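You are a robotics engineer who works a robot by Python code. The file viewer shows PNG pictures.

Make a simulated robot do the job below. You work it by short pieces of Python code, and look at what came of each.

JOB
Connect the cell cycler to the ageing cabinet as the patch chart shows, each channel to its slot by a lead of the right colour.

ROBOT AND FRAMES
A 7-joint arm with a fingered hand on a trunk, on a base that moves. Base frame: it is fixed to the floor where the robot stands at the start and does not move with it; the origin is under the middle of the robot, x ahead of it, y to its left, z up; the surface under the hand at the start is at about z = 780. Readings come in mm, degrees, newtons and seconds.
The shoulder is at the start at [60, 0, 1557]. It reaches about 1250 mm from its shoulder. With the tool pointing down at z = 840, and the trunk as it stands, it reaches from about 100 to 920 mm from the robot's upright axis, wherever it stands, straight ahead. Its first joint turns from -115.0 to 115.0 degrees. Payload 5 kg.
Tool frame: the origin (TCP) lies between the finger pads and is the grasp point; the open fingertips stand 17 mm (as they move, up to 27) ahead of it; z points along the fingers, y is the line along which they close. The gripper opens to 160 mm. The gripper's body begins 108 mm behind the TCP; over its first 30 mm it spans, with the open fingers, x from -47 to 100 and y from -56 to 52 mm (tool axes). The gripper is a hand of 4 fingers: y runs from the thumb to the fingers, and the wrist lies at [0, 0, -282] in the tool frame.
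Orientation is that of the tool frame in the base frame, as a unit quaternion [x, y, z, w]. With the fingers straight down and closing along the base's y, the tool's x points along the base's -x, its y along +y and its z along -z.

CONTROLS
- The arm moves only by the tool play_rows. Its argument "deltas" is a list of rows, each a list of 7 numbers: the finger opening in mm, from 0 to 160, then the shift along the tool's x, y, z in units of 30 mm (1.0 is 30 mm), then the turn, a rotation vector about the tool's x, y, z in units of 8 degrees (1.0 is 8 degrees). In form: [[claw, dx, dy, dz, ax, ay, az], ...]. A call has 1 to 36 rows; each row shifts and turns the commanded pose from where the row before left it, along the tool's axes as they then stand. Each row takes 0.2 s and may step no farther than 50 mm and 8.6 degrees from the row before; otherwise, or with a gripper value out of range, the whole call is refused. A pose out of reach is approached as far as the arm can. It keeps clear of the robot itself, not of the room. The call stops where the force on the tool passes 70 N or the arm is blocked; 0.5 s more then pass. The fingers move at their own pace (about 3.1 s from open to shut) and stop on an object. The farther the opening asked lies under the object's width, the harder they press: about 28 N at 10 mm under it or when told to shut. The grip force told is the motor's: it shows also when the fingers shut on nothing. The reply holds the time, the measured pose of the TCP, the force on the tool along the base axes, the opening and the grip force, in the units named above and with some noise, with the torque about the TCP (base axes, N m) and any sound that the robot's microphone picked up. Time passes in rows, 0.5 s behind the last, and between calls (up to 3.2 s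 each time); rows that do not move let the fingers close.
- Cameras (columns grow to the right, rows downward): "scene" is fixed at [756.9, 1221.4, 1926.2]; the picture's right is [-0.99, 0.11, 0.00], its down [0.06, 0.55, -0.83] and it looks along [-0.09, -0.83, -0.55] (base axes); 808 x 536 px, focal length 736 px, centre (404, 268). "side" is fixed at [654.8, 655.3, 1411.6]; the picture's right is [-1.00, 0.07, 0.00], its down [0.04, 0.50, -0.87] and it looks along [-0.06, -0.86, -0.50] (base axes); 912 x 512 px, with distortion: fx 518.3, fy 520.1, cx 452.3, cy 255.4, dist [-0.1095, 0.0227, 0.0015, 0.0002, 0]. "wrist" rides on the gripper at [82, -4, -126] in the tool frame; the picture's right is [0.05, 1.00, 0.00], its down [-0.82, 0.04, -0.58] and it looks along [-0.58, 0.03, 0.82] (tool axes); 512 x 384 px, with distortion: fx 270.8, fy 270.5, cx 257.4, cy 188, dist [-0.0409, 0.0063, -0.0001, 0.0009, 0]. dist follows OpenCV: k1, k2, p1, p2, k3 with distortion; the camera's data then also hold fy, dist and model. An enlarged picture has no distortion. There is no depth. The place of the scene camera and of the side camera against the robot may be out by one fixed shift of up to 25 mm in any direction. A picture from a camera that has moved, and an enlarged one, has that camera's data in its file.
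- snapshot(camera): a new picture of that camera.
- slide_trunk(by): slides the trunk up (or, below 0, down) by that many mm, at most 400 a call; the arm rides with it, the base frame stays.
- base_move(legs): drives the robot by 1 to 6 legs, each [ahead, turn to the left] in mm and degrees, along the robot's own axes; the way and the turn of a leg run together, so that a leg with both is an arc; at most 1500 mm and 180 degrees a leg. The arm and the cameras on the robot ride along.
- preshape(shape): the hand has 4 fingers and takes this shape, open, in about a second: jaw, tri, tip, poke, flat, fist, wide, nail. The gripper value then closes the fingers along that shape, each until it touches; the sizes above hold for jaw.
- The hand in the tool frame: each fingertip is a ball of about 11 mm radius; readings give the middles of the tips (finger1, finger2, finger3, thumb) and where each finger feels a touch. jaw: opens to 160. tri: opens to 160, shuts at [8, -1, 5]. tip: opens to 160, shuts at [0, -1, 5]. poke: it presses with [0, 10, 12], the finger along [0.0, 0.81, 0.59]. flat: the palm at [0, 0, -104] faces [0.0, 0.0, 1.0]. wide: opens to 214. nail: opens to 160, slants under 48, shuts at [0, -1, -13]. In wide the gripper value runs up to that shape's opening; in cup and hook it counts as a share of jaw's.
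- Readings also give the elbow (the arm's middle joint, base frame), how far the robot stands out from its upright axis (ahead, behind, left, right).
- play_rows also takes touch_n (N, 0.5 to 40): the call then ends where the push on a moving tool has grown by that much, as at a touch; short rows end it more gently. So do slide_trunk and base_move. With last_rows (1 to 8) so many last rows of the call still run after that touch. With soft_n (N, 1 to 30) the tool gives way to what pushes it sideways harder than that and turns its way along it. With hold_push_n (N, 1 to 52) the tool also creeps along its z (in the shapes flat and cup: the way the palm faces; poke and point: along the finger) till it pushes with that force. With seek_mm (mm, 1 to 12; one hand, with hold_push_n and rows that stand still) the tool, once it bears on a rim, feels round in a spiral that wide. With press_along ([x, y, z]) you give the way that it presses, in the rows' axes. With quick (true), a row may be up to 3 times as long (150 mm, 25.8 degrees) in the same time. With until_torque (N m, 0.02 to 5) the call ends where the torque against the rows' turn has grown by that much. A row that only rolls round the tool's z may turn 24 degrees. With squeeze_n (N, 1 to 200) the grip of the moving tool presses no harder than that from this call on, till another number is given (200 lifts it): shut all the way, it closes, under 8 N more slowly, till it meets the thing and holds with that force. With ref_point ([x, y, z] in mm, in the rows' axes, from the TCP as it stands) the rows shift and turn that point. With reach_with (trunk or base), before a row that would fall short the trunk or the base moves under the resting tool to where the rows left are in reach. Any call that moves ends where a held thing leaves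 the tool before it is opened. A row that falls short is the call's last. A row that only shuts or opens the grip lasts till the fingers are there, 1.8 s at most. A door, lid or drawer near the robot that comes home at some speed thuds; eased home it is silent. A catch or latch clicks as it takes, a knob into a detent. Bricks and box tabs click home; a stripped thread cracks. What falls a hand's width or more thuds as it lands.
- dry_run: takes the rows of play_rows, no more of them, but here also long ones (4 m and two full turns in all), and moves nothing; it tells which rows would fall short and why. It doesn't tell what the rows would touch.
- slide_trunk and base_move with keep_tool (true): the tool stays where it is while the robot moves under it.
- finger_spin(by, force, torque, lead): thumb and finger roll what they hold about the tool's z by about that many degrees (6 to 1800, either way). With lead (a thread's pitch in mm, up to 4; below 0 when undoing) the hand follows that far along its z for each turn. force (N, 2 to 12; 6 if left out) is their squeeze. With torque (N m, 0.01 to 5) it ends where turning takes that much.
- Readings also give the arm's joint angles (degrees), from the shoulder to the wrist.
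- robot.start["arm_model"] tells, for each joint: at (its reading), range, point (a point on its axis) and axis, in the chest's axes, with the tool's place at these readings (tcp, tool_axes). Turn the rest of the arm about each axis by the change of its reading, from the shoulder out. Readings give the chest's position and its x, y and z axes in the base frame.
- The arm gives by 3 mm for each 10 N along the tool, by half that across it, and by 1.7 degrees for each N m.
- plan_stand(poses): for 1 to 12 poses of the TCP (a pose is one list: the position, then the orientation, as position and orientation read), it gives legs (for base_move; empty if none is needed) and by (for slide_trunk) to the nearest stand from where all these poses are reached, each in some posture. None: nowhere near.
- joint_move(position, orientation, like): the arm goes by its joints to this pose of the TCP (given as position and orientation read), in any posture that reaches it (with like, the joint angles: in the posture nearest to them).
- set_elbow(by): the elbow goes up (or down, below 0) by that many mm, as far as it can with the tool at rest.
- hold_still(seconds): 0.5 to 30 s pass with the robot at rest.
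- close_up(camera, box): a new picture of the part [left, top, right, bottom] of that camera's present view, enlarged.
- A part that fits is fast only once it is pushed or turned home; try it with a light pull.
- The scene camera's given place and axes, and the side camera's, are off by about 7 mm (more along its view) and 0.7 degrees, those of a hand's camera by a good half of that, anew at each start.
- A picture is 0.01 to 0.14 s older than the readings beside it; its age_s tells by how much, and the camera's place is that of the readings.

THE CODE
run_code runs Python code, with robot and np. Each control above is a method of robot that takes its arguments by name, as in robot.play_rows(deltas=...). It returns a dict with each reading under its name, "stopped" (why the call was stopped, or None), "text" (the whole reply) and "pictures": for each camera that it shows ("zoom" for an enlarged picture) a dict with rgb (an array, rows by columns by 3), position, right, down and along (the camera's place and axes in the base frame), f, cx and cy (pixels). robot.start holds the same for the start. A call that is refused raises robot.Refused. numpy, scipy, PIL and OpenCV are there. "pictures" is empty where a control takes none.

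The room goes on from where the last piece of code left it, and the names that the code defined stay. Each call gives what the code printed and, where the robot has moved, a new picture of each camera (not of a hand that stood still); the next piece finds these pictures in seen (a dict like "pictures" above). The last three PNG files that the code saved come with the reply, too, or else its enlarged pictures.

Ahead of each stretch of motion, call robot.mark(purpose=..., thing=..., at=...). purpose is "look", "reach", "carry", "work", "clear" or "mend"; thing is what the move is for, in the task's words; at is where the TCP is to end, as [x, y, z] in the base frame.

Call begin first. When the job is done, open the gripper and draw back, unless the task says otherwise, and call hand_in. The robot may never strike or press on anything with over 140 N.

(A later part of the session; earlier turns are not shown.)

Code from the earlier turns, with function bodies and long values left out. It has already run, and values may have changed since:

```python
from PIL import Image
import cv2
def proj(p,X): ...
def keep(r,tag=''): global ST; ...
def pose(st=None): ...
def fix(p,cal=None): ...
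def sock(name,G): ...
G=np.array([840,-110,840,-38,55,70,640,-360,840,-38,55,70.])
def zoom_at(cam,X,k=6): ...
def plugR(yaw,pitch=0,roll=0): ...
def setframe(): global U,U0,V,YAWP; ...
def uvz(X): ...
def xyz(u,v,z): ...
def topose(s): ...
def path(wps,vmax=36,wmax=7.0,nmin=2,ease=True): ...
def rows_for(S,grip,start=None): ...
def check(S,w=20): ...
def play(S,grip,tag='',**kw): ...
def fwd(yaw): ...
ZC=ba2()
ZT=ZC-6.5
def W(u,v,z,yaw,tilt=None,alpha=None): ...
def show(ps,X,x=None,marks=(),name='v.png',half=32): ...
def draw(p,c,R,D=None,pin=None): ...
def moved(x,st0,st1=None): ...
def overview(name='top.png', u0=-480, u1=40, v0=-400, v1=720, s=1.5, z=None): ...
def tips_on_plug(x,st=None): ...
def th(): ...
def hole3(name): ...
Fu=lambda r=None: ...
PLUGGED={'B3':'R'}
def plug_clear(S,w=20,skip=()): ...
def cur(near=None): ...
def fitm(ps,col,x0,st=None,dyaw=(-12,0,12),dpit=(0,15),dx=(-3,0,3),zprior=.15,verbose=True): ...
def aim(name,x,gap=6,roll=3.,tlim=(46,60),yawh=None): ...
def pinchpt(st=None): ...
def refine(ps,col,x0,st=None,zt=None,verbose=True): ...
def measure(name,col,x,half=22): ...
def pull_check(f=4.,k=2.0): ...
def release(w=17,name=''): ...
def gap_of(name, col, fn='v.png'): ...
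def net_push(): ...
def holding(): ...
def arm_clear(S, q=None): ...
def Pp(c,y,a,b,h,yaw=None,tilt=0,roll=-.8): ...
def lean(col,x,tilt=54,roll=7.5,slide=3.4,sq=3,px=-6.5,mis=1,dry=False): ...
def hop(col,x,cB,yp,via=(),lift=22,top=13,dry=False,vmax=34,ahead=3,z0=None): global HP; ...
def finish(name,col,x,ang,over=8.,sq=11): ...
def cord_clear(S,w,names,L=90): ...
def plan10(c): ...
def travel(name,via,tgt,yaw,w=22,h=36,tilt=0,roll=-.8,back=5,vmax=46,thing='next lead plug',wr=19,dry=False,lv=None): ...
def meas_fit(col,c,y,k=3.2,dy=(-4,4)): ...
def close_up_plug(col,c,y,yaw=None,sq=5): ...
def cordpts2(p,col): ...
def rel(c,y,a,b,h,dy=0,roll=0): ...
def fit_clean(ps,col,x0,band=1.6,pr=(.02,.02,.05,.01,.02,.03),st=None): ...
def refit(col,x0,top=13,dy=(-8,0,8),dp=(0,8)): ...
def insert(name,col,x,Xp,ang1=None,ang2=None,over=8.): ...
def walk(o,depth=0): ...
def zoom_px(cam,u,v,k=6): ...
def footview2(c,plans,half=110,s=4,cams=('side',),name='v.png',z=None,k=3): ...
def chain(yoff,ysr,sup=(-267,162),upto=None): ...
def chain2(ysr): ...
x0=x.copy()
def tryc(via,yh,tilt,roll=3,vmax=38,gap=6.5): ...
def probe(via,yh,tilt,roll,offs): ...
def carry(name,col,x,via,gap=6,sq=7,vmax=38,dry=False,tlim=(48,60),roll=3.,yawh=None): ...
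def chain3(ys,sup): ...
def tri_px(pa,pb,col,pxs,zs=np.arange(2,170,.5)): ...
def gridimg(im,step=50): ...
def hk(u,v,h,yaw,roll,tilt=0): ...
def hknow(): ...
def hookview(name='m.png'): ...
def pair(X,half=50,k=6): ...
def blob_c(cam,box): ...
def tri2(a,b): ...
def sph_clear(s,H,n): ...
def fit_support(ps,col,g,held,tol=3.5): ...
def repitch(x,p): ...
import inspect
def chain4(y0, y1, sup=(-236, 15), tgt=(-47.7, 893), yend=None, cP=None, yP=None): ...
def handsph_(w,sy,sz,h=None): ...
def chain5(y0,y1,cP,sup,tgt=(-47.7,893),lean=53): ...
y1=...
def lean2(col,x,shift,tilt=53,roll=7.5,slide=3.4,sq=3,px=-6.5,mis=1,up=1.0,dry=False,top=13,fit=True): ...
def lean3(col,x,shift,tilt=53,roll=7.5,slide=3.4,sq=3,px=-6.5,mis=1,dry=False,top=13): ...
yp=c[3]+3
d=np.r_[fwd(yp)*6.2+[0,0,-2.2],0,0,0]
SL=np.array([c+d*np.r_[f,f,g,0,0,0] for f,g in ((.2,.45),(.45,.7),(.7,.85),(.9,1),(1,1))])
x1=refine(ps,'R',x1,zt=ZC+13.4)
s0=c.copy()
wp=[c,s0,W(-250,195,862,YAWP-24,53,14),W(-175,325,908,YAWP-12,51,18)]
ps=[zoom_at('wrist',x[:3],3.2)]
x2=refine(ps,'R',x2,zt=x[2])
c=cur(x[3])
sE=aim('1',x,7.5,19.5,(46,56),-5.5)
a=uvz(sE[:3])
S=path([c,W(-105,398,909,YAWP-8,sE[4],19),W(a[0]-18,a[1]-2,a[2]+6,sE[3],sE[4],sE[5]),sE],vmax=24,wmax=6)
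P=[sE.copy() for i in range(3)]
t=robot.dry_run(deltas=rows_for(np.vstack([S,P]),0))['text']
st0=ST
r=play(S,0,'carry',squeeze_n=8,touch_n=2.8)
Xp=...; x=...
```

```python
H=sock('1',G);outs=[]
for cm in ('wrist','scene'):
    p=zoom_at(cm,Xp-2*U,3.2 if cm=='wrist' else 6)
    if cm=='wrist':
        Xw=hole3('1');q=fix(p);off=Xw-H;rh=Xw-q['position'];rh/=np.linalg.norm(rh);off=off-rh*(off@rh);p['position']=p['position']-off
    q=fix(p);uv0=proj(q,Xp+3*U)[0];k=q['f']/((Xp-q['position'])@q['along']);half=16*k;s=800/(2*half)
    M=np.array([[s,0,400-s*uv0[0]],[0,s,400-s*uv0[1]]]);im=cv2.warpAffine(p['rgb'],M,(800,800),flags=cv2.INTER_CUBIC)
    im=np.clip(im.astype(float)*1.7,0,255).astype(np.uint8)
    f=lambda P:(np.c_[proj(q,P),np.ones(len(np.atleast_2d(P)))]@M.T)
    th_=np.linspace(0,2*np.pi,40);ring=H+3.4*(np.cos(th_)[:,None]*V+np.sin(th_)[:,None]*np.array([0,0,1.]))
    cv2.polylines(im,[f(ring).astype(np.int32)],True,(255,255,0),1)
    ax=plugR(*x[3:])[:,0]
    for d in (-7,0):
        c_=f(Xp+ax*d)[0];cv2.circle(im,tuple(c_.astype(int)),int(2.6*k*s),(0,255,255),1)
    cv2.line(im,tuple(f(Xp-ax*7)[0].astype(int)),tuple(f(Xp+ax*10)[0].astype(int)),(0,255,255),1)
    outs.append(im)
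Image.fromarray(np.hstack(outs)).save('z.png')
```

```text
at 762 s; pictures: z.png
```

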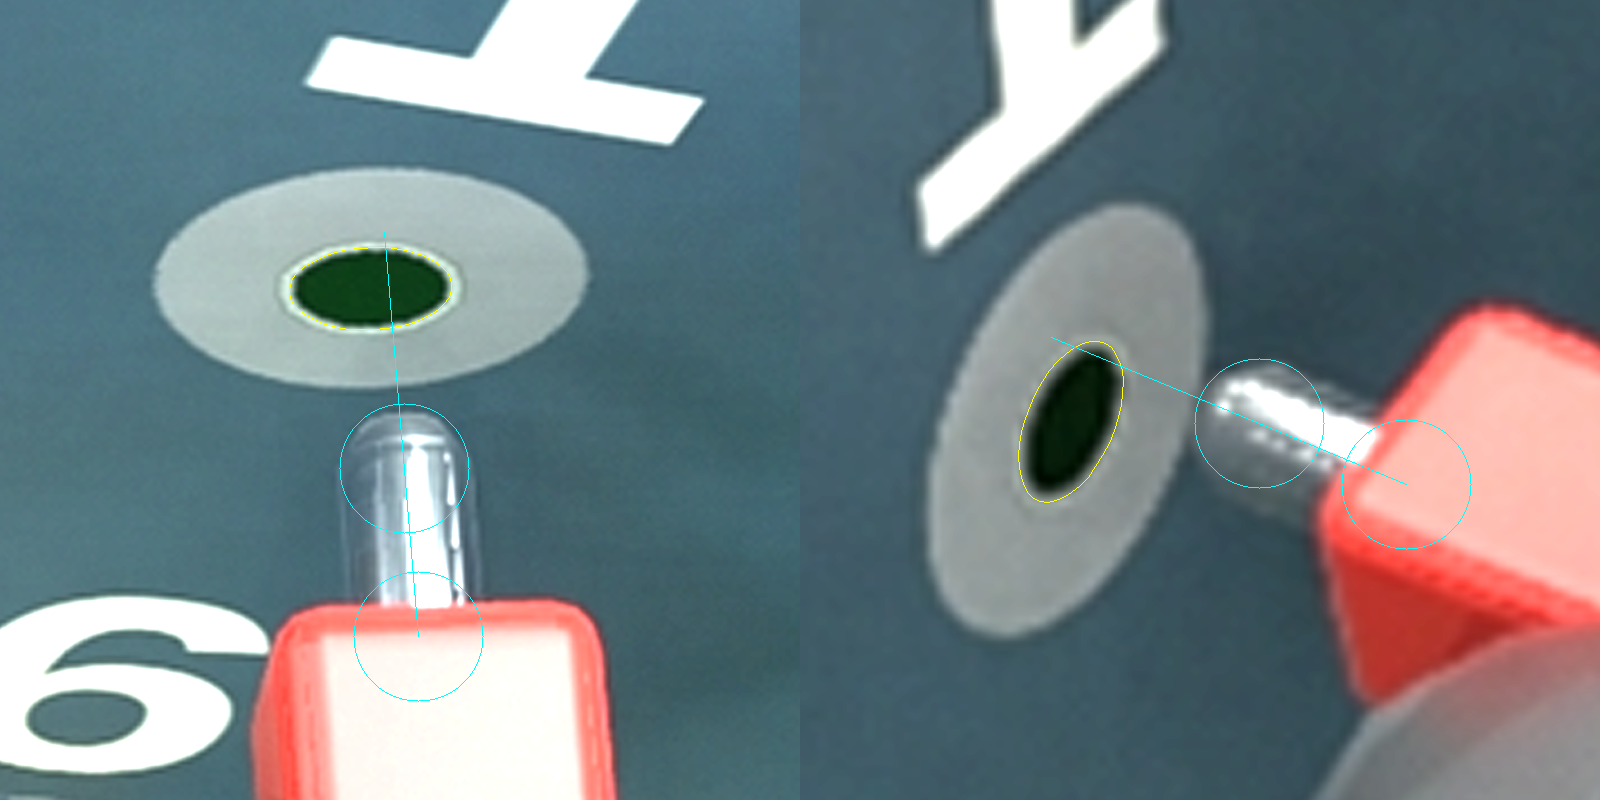

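```python
T_=[W(-27,428,889,YAWP-7.5,47.5,20),W(-18.5,428,889.5,YAWP-8,48.5,20)]
print(check(T_),plug_clear(T_),cord_clear(T_,20,['2','3']))
x,ok=insert('1','R',x,Xp,[YAWP-7.5,47.5,20.],[YAWP-8,48.5,20.]);print(ok,PLUGGED)
```

```text
[-1.38 25.   89.73] [16.  9.] [4. 3.]
t 763.1 stopped: None | pinch [807.46 -82.65 889.68 -44.76  47.24  20.08] uvz [-32.01 427.41 889.68] | F [0.0, 0.2, 0.8] T [-0.02, 0.0, -0.01] | w 6.6 6.9 | q [-29.1, 72.8, -25.1, 94.5, 107.5, -27.6, 37.5]
    fingertips: [[29.3, 94.6, 5.2], [-0.8, 14.3, 5.4], [-30.1, 103.2, 1.3], [-0.2, -14.7, 4.6]]
    touch: [-, [0.5, 7.2, 4.7], -, [0.1, -6.0, 4.6]]
    joints allow a turn about the tool's z of: [170.0, -210.0]
tip-hole [-2.76 -0.94  0.39]
t 764.4 stopped: None | pinch [812.35 -84.54 888.27 -44.81  47.09  19.99] uvz [-26.98 428.9  888.27] | F [-4.2, 1.7, 0.7] T [0.02, 0.01, -0.01] | w 8.4 7.8 | q [-28.3, 72.9, -24.7, 93.7, 107.7, -27.8, 36.6]
    fingertips: [[29.3, 94.6, 5.2], [-0.8, 13.1, 5.6], [-30.1, 103.2, 1.3], [-0.2, -14.8, 2.7]]
    touch: [-, [0.6, 7.7, 5.3], -, [-0.3, -5.5, 4.2]]
    joints allow a turn about the tool's z of: [170.0, -210.0]
F uvz [-4.36 -1.22  0.7 ] tip-hole (rigid) [ 2.27  0.5  -1.09] spare u -6.4
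side [0.   0.21 0.17] go 14.4
t 765.7 stopped: None | pinch [822.75 -90.95 890.29 -46.37  48.94  20.18] uvz [-14.83 430.17 890.29] | F [-9.0, 6.7, 2.1] T [-0.1, -0.02, -0.18] | w 6.4 11.0 | q [-27.8, 73.9, -24.7, 91.7, 108.4, -29.5, 36.4]
    fingertips: [[29.9, 95.2, 4.4], [0.5, 12.3, 4.9], [-30.1, 103.2, 1.3], [-0.4, -12.1, 2.7]]
    touch: [[36.3, 94.7, 11.3], [0.5, 7.5, 4.9], -, [3.4, -10.1, 10.5]]
    joints allow a turn about the tool's z of: [170.0, -210.0]
    heard: snap
F uvz [-11.22  -0.19   2.1 ]
net 9.6
t 766.3 stopped: None | pinch [822.96 -90.83 890.37 -46.07  48.64  20.09] uvz [-14.74 430.39 890.37] | F [-13.3, 8.6, -2.4] T [-0.08, -0.01, -0.2] | w 6.5 10.8 | q [-27.6, 73.8, -24.5, 91.6, 108.6, -29.6, 36.1]
    fingertips: [[29.6, 95.5, 4.7], [0.5, 12.3, 4.9], [-30.1, 103.2, 1.3], [-0.4, -12.1, 2.7]]
    touch: [[35.8, 93.8, 11.8], [0.1, 8.1, 5.1], -, [5.7, -10.2, 12.3]]
    joints allow a turn about the tool's z of: [170.0, -210.0]
F uvz [-15.78  -1.31  -2.4 ] net 14.0
t 767.4 stopped: None | pinch [820.18 -90.84 890.1  -46.16  49.03  20.04] uvz [-16.93 428.68 890.1 ] | F [4.1, -2.5, -0.1] T [-0.05, -0.07, -0.02] | w 4.6 10.5 | q [-28.9, 74.0, -25.9, 92.5, 108.6, -28.4, 37.0]
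    fingertips: [[30.1, 95.2, 5.4], [0.1, 11.2, 6.8], [-30.1, 103.2, 1.3], [-0.5, -12.7, 3.0]]
    touch: [[36.7, 93.4, 12.7], [0.4, 6.3, 4.6], -, [0.5, -6.2, 4.8]]
    joints allow a turn about the tool's z of: [170.0, -210.0]
pull 11.1 F uvz [ 4.77  0.52 -0.1 ] hand moved [-2.2 -1.7 -0.3] k 1.85
True {'B3': 'R', '10': 'R', 'B2': 'Y', '6': 'Y', 'B6': 'Y', '9': 'Y', '8': 'B', 'B1': 'B', 'B5': 'R', '4': 'R', '2': 'B', '5': 'B', '3': 'Y', 'A1': 'Y', 'A4': 'B', 'A3': 'R', '1': 'R'}
at 767 s; pictures: scene, wrist, side, m.png, v.png
```

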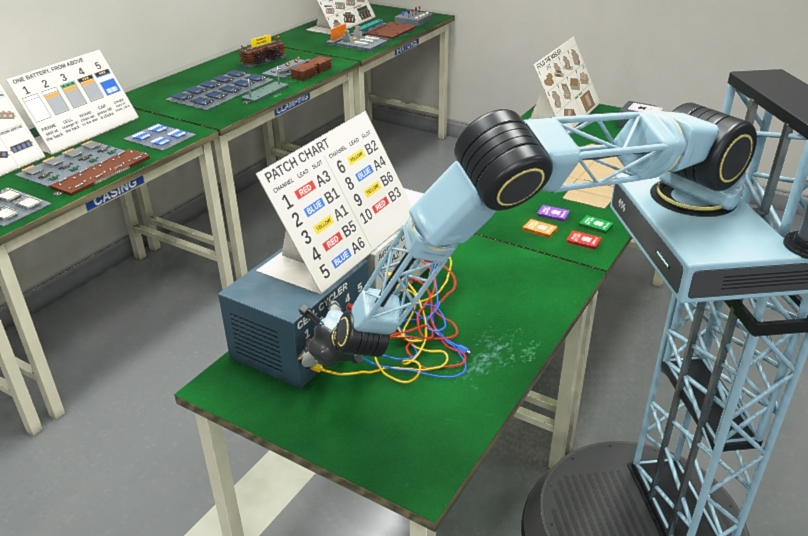

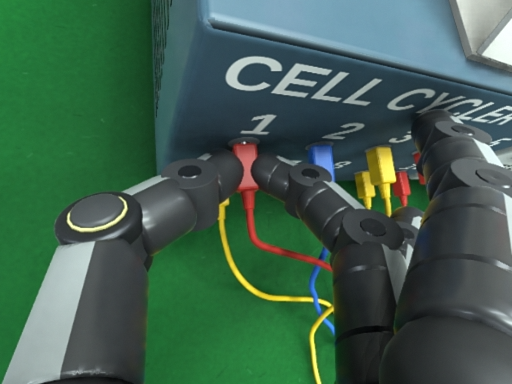

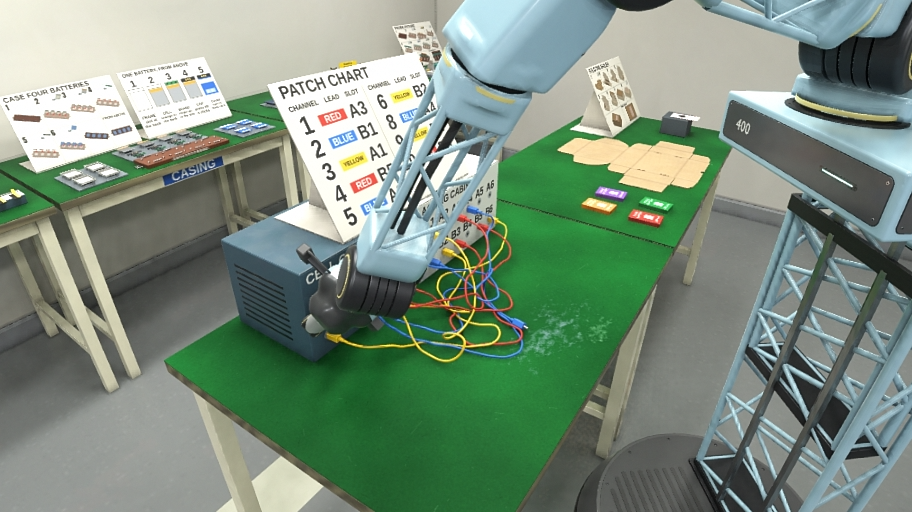

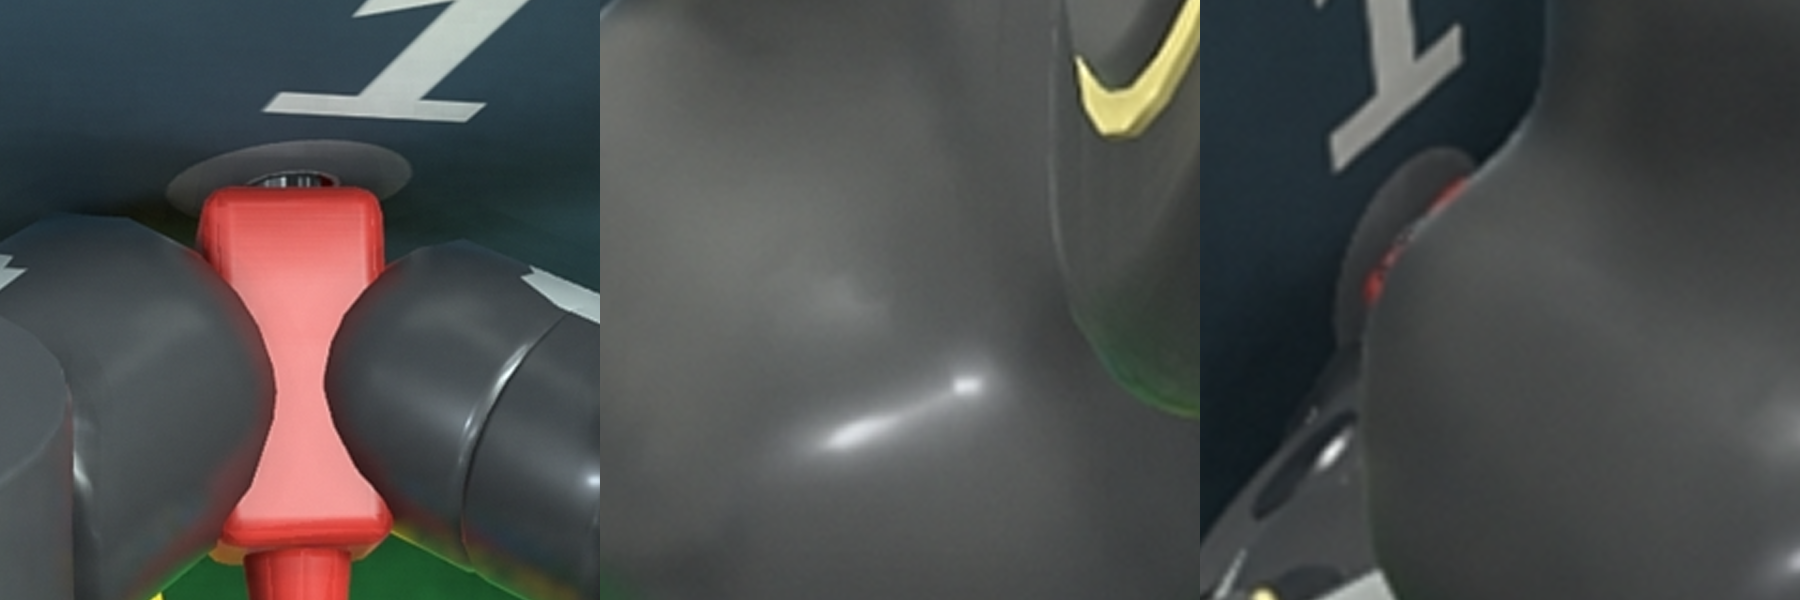

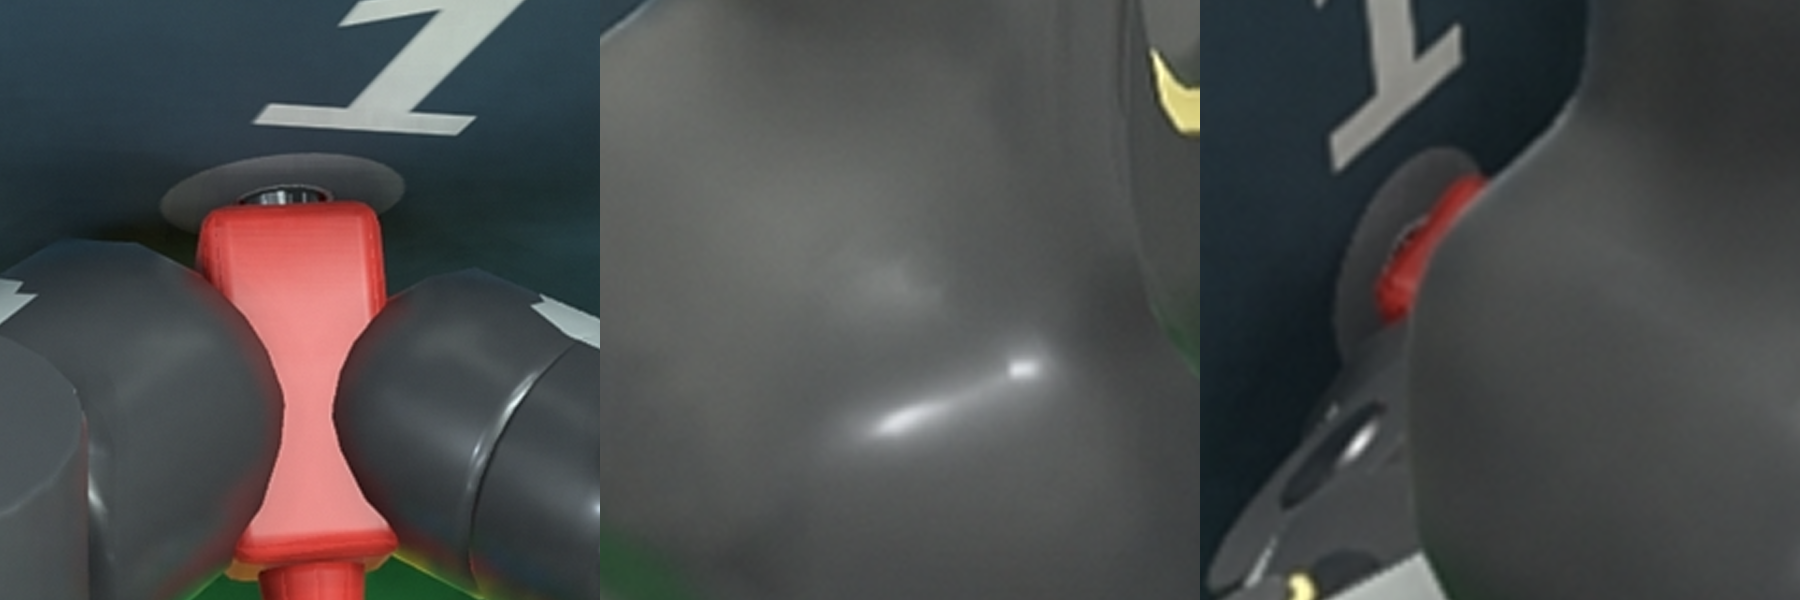

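```python
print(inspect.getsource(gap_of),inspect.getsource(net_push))
H=sock('1',G);p=zoom_at('wrist',H-12*U,3.2)
Xw=hole3('1');q=fix(p);off=Xw-H;rh=Xw-q['position'];rh/=np.linalg.norm(rh);off=off-rh*(off@rh);print('off',uvz(off)-uvz(off*0))
x0=np.r_[H-15.3*U+off,YAWP+1,0,-17]
y1=fitm([p],'R',x0,ST,dyaw=(-4,0,4),dpit=(-4,0,4),dx=(-1,1),zprior=2,verbose=False);y1=refine([p],'R',y1,zt=x0[2]);print('centre-hole',uvz(y1[:3]-off)-uvz(H));tips_on_plug(y1)
show([p],y1[:3],y1,half=24)
```

```text
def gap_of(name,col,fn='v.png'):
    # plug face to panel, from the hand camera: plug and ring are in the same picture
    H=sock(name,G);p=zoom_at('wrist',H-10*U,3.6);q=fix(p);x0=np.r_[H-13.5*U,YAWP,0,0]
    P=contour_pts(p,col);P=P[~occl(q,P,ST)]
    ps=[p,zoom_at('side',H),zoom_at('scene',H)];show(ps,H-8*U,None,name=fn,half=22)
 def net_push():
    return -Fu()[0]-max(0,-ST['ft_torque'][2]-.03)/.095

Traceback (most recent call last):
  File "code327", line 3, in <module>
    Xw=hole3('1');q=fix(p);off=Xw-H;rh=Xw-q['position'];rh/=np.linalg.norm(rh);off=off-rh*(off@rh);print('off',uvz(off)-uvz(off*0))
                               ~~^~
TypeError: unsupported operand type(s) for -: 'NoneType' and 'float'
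at 767 s; pictures: 2472_zoom.png, 2473_zoom.png, 2474_zoom.png
```

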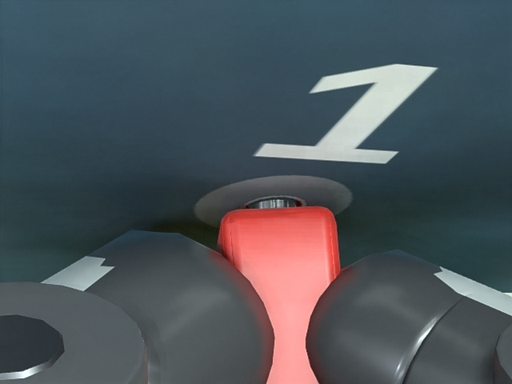

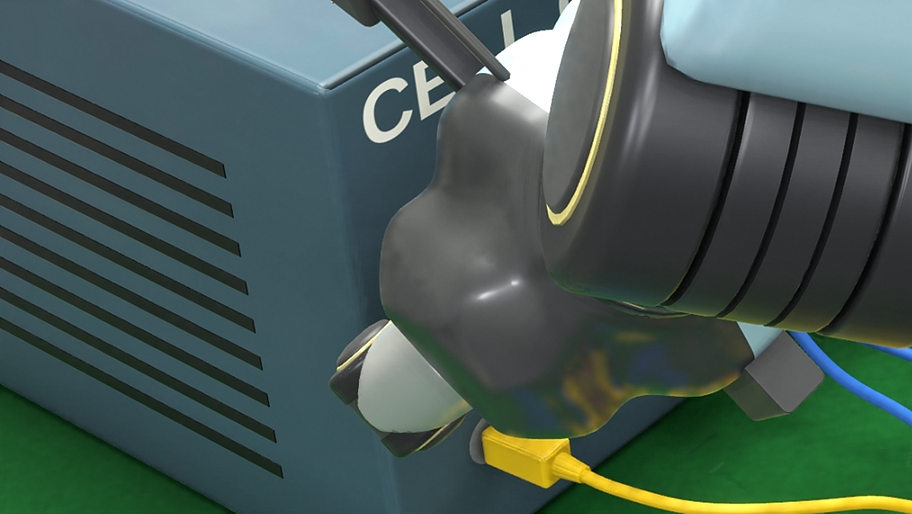

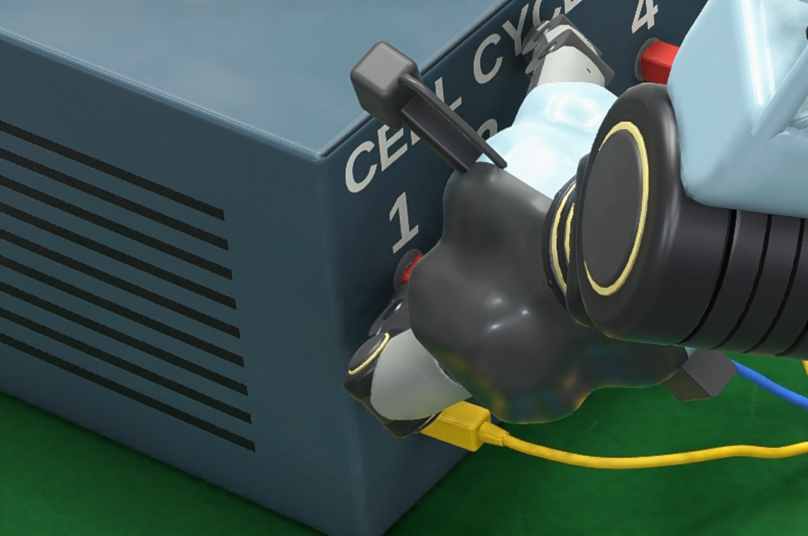

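```python
off=U*.6+V*.9
p=zoom_at('wrist',H-14*U,3.2)
x0=np.r_[H-15.3*U+off,YAWP+1,0,-17]
y1=fitm([p],'R',x0,ST,dyaw=(-4,0,4),dpit=(-4,0,4),dx=(-1,1),zprior=2,verbose=False);print(uvz(y1[:3]-off)-uvz(H),y1[3:]-[YAWP,0,0]);tips_on_plug(y1)
q=fix(p);im=draw(p,y1[:3],plugR(*y1[3:]));s=2
im=cv2.resize(im,None,fx=s,fy=s,interpolation=cv2.INTER_CUBIC) if im.shape[1]<600 else im;s=im.shape[1]/p['rgb'].shape[1]
th_=np.linspace(0,2*np.pi,60)
for rr in (3.4,9):
    ring=H+off+rr*(np.cos(th_)[:,None]*V+np.sin(th_)[:,None]*np.array([0,0,1.]));cv2.polylines(im,[((proj(q,ring)+.5)*s-.5).astype(np.int32)],True,(255,255,0),1)
Image.fromarray(im).save('z.png');print(im.shape)
```

```text
[-14.9   -0.68  -1.64] [  3.26  12.02 -18.96]
finger, thumb in plug frame [ -2.59 -11.37   1.21] [-2.39 12.79  2.69] mid [-2.49  0.71  1.95]
(768, 1024, 3)
at 767 s; pictures: z.png
```

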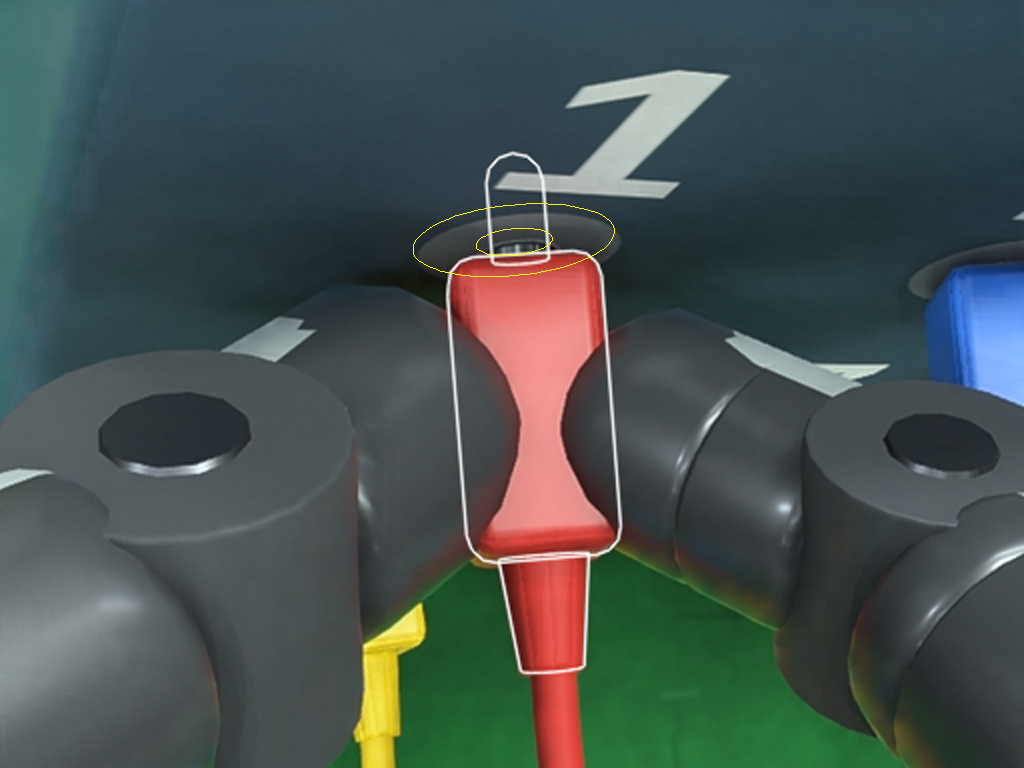

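```python
release(16,'1')
robot.mark(purpose='mend',thing='plug in socket 1, pressed fully home',at=topose(W(-19,428.5,892,YAWP-7,49,20))[0].tolist())
c=cur();s=W(-21.8,428.6,892.0,YAWP-7,49,20)
r=play(np.array([c+(s-c)*.6,s]),16,'back')
p=zoom_at('wrist',H-14*U,3.2)
x0=np.r_[H-15*U+off,YAWP+2,5,-18]
y1=fitm([p],'R',x0,ST,dyaw=(-4,0,4),dpit=(-5,0,5),dx=(-1,1),zprior=2,verbose=False);print(uvz(y1[:3]-off)-uvz(H),y1[3:]-[YAWP,0,0]);tips_on_plug(y1)
show([p,zoom_at('scene',H)],y1[:3],y1,half=26)
```

```text
t 768.8 stopped: None | pinch [820.08 -90.63 890.29 -45.87  48.83  20.1 ] uvz [-17.14 428.8  890.29] | F [-1.4, 0.7, -0.9] T [0.03, 0.03, 0.0] | w 16.9 0.0 | q [-28.8, 73.9, -25.8, 92.5, 108.6, -28.3, 36.9]
    fingertips: [[30.1, 99.0, 3.4], [0.4, 17.6, 6.1], [-29.7, 106.2, -0.1], [0.1, -18.5, 2.6]]
    touch: [-, -, -, [7.5, -21.5, 18.2]]
    joints allow a turn about the tool's z of: [170.0, -210.0]
t 769.7 stopped: None | pinch [816.65 -88.09 892.39 -44.82  48.88  20.09] uvz [-21.4  428.71 892.39] | F [-0.8, 0.0, -0.7] T [0.0, -0.04, 0.0] | w 14.5 0.0 | q [-29.8, 73.8, -26.7, 93.7, 107.1, -27.2, 38.4]
    fingertips: [[30.3, 116.6, -8.3], [0.2, 17.9, 7.7], [-29.9, 113.8, -6.2], [-0.6, -19.8, 3.9]]
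    joints allow a turn about the tool's z of: [170.0, -210.0]
[-15.85  -0.72  -0.1 ] [  2.78   8.41 -18.65]
finger, thumb in plug frame [ -6.04 -18.27   2.  ] [-4.79 19.6   2.67] mid [-5.42  0.66  2.33]
at 770 s; pictures: scene, wrist, side, v.png
```

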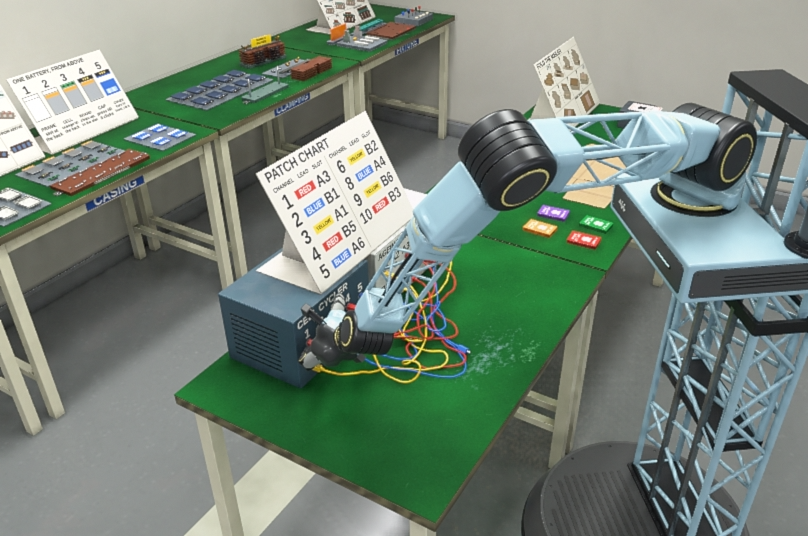

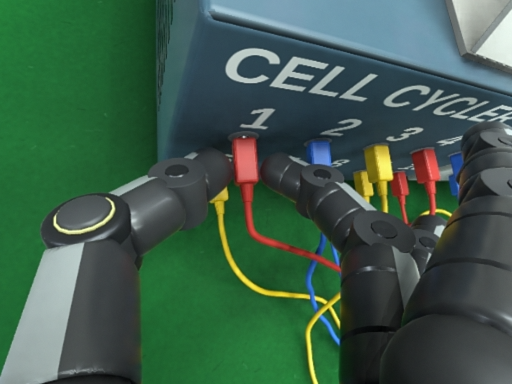

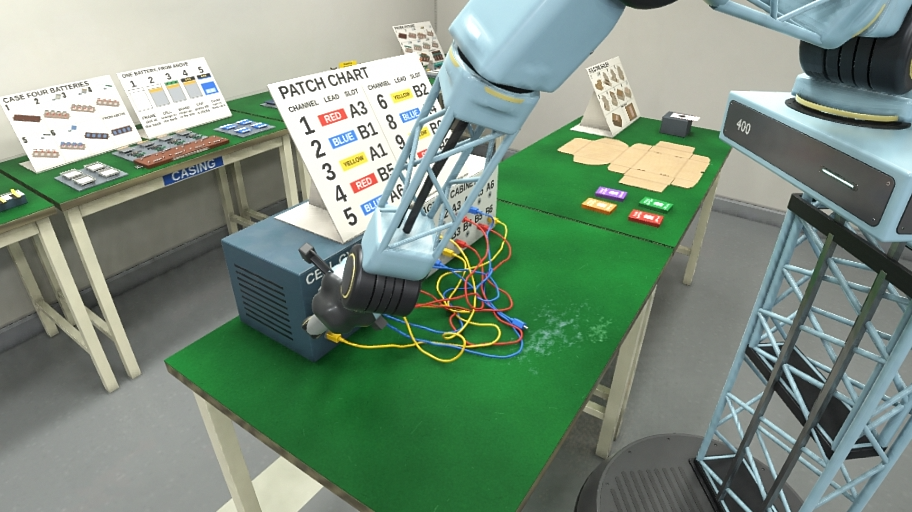

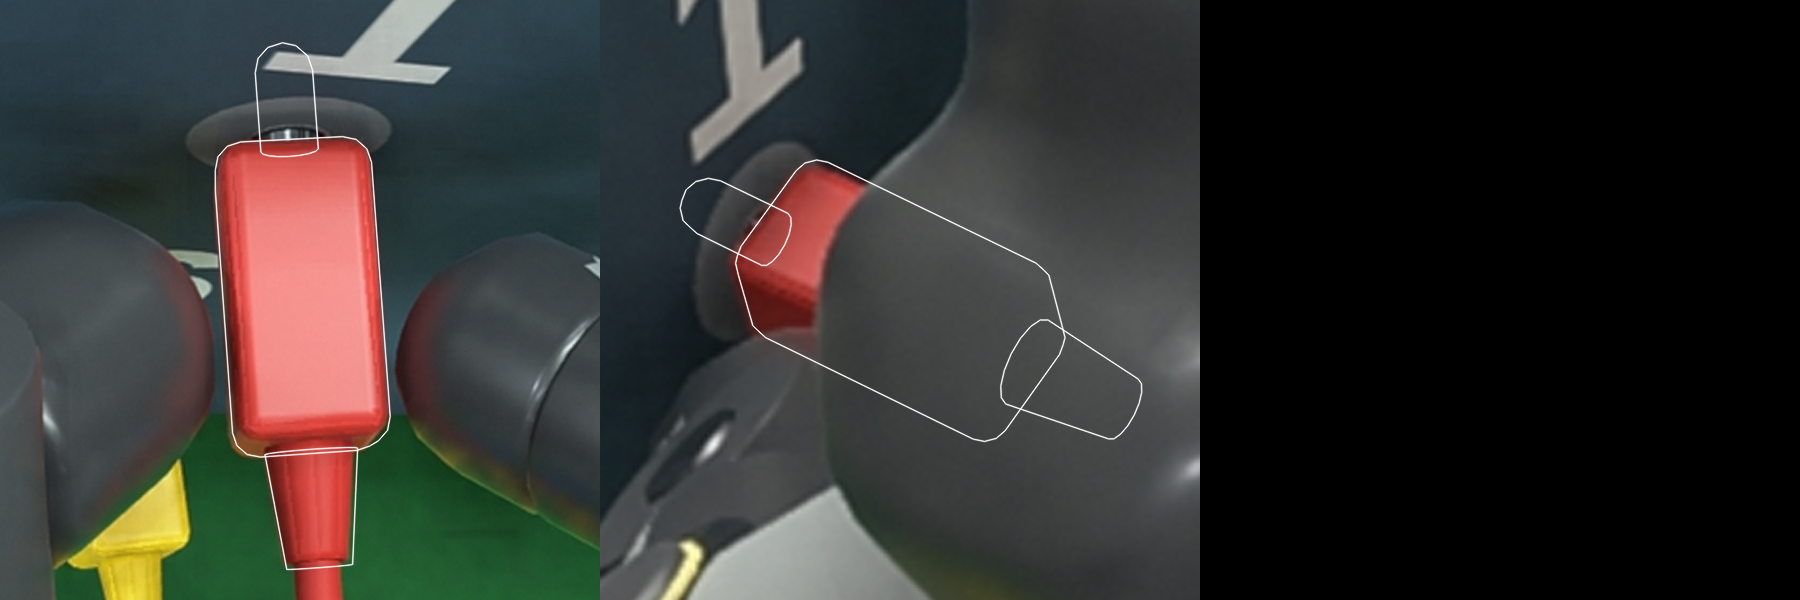

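```python
c=cur();s=c.copy();s[:3]+=-U*1.6+V*-.4+[0,0,-.8]
r=play(np.array([s,s]),[16,0],'regrip',squeeze_n=15);print('holding',holding(),Fu())
if holding():
    c=cur();S=np.array([c+np.r_[U*a+V*b+[0,0,z],0,0,0] for a,b,z in ((1.5,.4,1.0),(4,.8,1.6),(6.5,.9,1.7),(9,.9,1.7),(10.5,.9,1.7))])
    r=play(S,0,'push',touch_n=20,squeeze_n=15);print('F uvz',Fu(),'net',round(net_push(),1))
    gap_of('1','R','m.png')
```

```text
t 771.2 stopped: None | pinch [816.05 -89.09 891.29 -44.82  48.88  20.09] uvz [-21.27 427.55 891.29] | F [0.4, -1.7, 0.1] T [0.01, -0.01, -0.01] | w 8.1 15.1 | q [-29.9, 73.8, -26.8, 93.9, 106.9, -27.1, 38.7]
    fingertips: [[29.5, 110.5, -2.9], [0.3, 14.0, 5.9], [-29.9, 108.7, -3.1], [-0.1, -17.3, 4.0]]
    touch: [-, [0.0, 6.1, 3.9], -, [-0.3, -6.9, 6.2]]
    joints allow a turn about the tool's z of: [170.0, -210.0]
holding True [ 1.35 -1.1   0.1 ]
t 772.5 stopped: None | pinch [819.87 -89.88 893.59 -44.62  48.87  20.  ] uvz [-17.76 429.25 893.59] | F [-13.9, 6.5, -1.8] T [0.02, 0.04, -0.07] | w 9.0 14.4 | q [-29.4, 73.8, -26.7, 93.4, 106.7, -27.0, 38.2]
    fingertips: [[29.3, 96.5, 3.8], [0.3, 14.0, 5.9], [-30.1, 93.8, 5.1], [0.1, -15.8, 2.4]]
    touch: [[37.3, 95.1, 11.2], [0.1, 6.2, 5.6], -, [-0.1, -5.9, 4.9]]
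    joints allow a turn about the tool's z of: [170.0, -210.0]
F uvz [-14.98  -3.34  -1.8 ] net 14.6
at 772 s; pictures: scene, wrist, side, m.png
```

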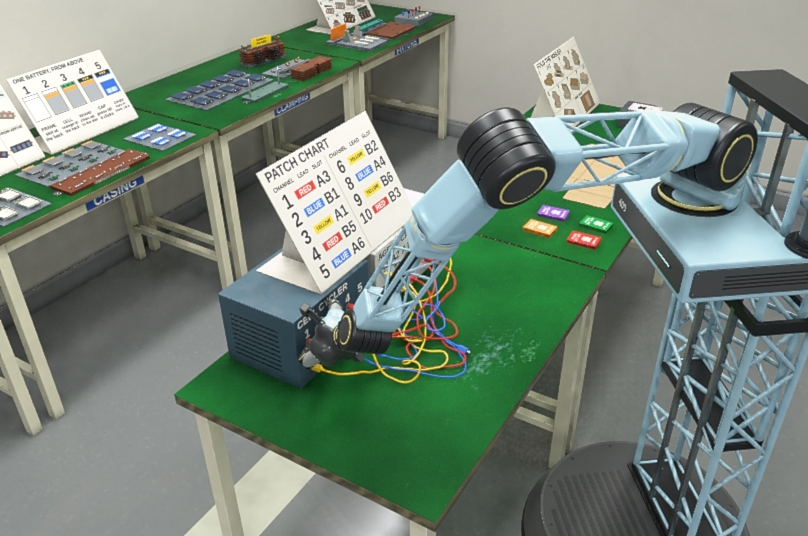

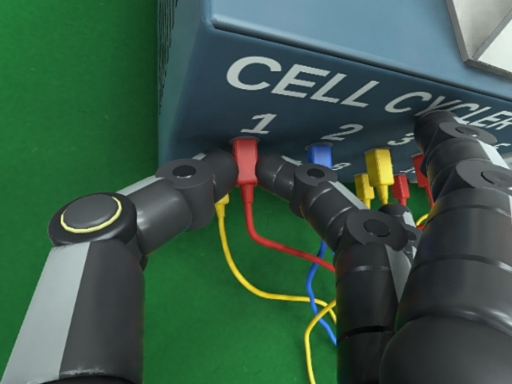

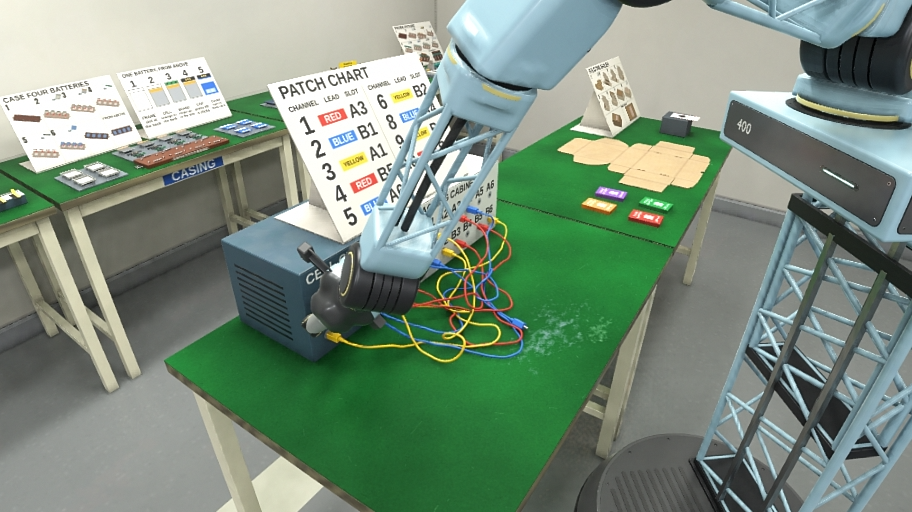

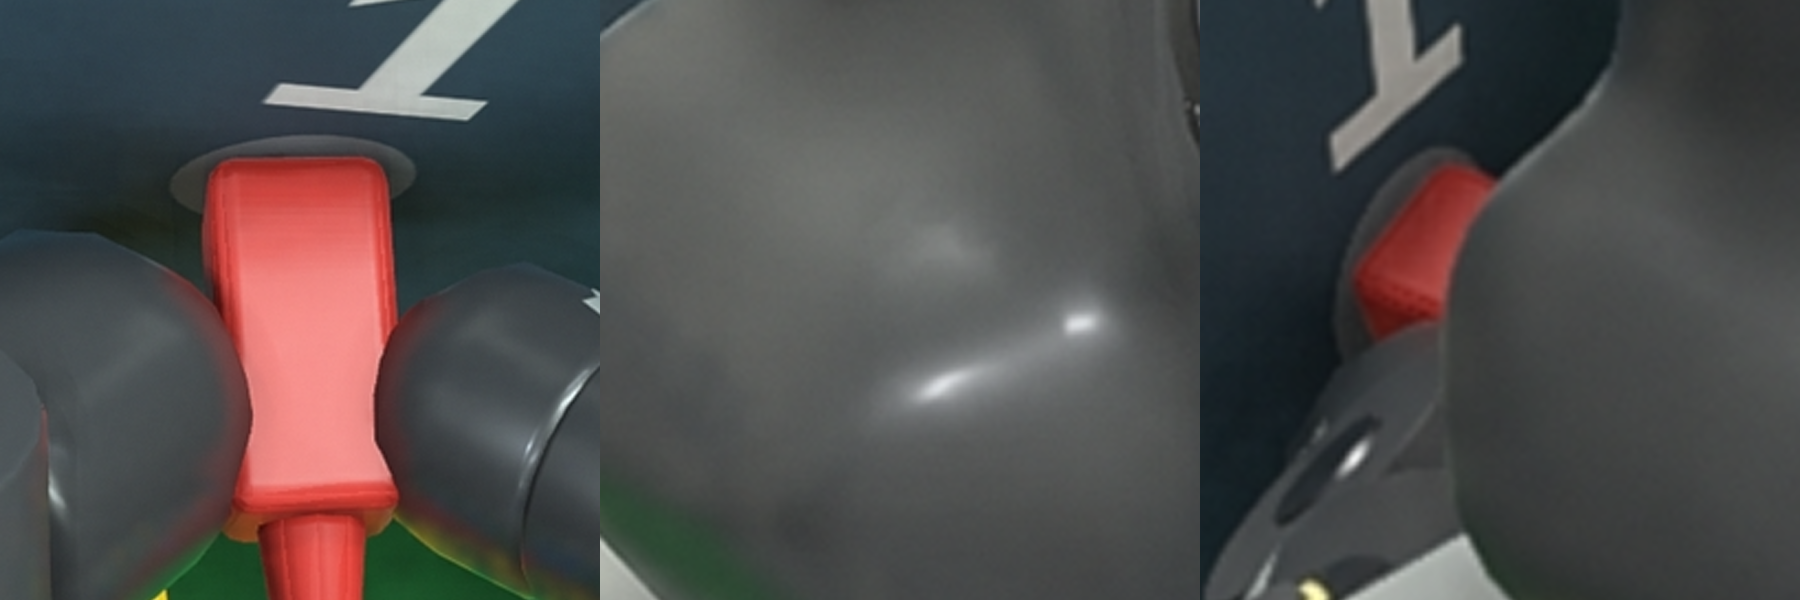

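```python
robot.mark(purpose='work',thing='plug in socket 1, light pull',at=pose()[0].tolist())
f=pull_check(3.,1.85);gap_of('1','R','m.png')
overview()
X=xyz(-190,90,ZT+25)
ps=[zoom_at('side',X,4),zoom_at('scene',X,4)]
show(ps,X,None,half=130,name='t.png')
im=np.array(Image.open('t.png'))[:,:1200];Image.fromarray(cv2.resize(im,None,fx=1.5,fy=1.5,interpolation=cv2.INTER_CUBIC)).save('t.png')
```

```text
t 773.1 stopped: None | pinch [817.68 -88.58 892.39 -44.57  48.92  19.86] uvz [-20.29 428.95 892.39] | F [3.2, -1.1, -0.9] T [0.01, 0.02, 0.02] | w 8.8 14.6 | q [-30.1, 73.9, -27.2, 94.1, 105.9, -26.6, 39.8]
    fingertips: [[30.1, 94.5, 5.0], [0.3, 14.0, 5.9], [-30.1, 93.8, 5.1], [0.7, -16.0, 3.4]]
    touch: [-, [0.9, 6.8, 4.8], -, [-0.8, -7.5, 4.7]]
    joints allow a turn about the tool's z of: [170.0, -210.0]
pull 9.7 F uvz [ 3.21  1.08 -0.9 ] hand moved [-2.5 -0.3 -1.2] k 1.87
at 773 s; pictures: scene, wrist, side, m.png, top.png, t.png
```

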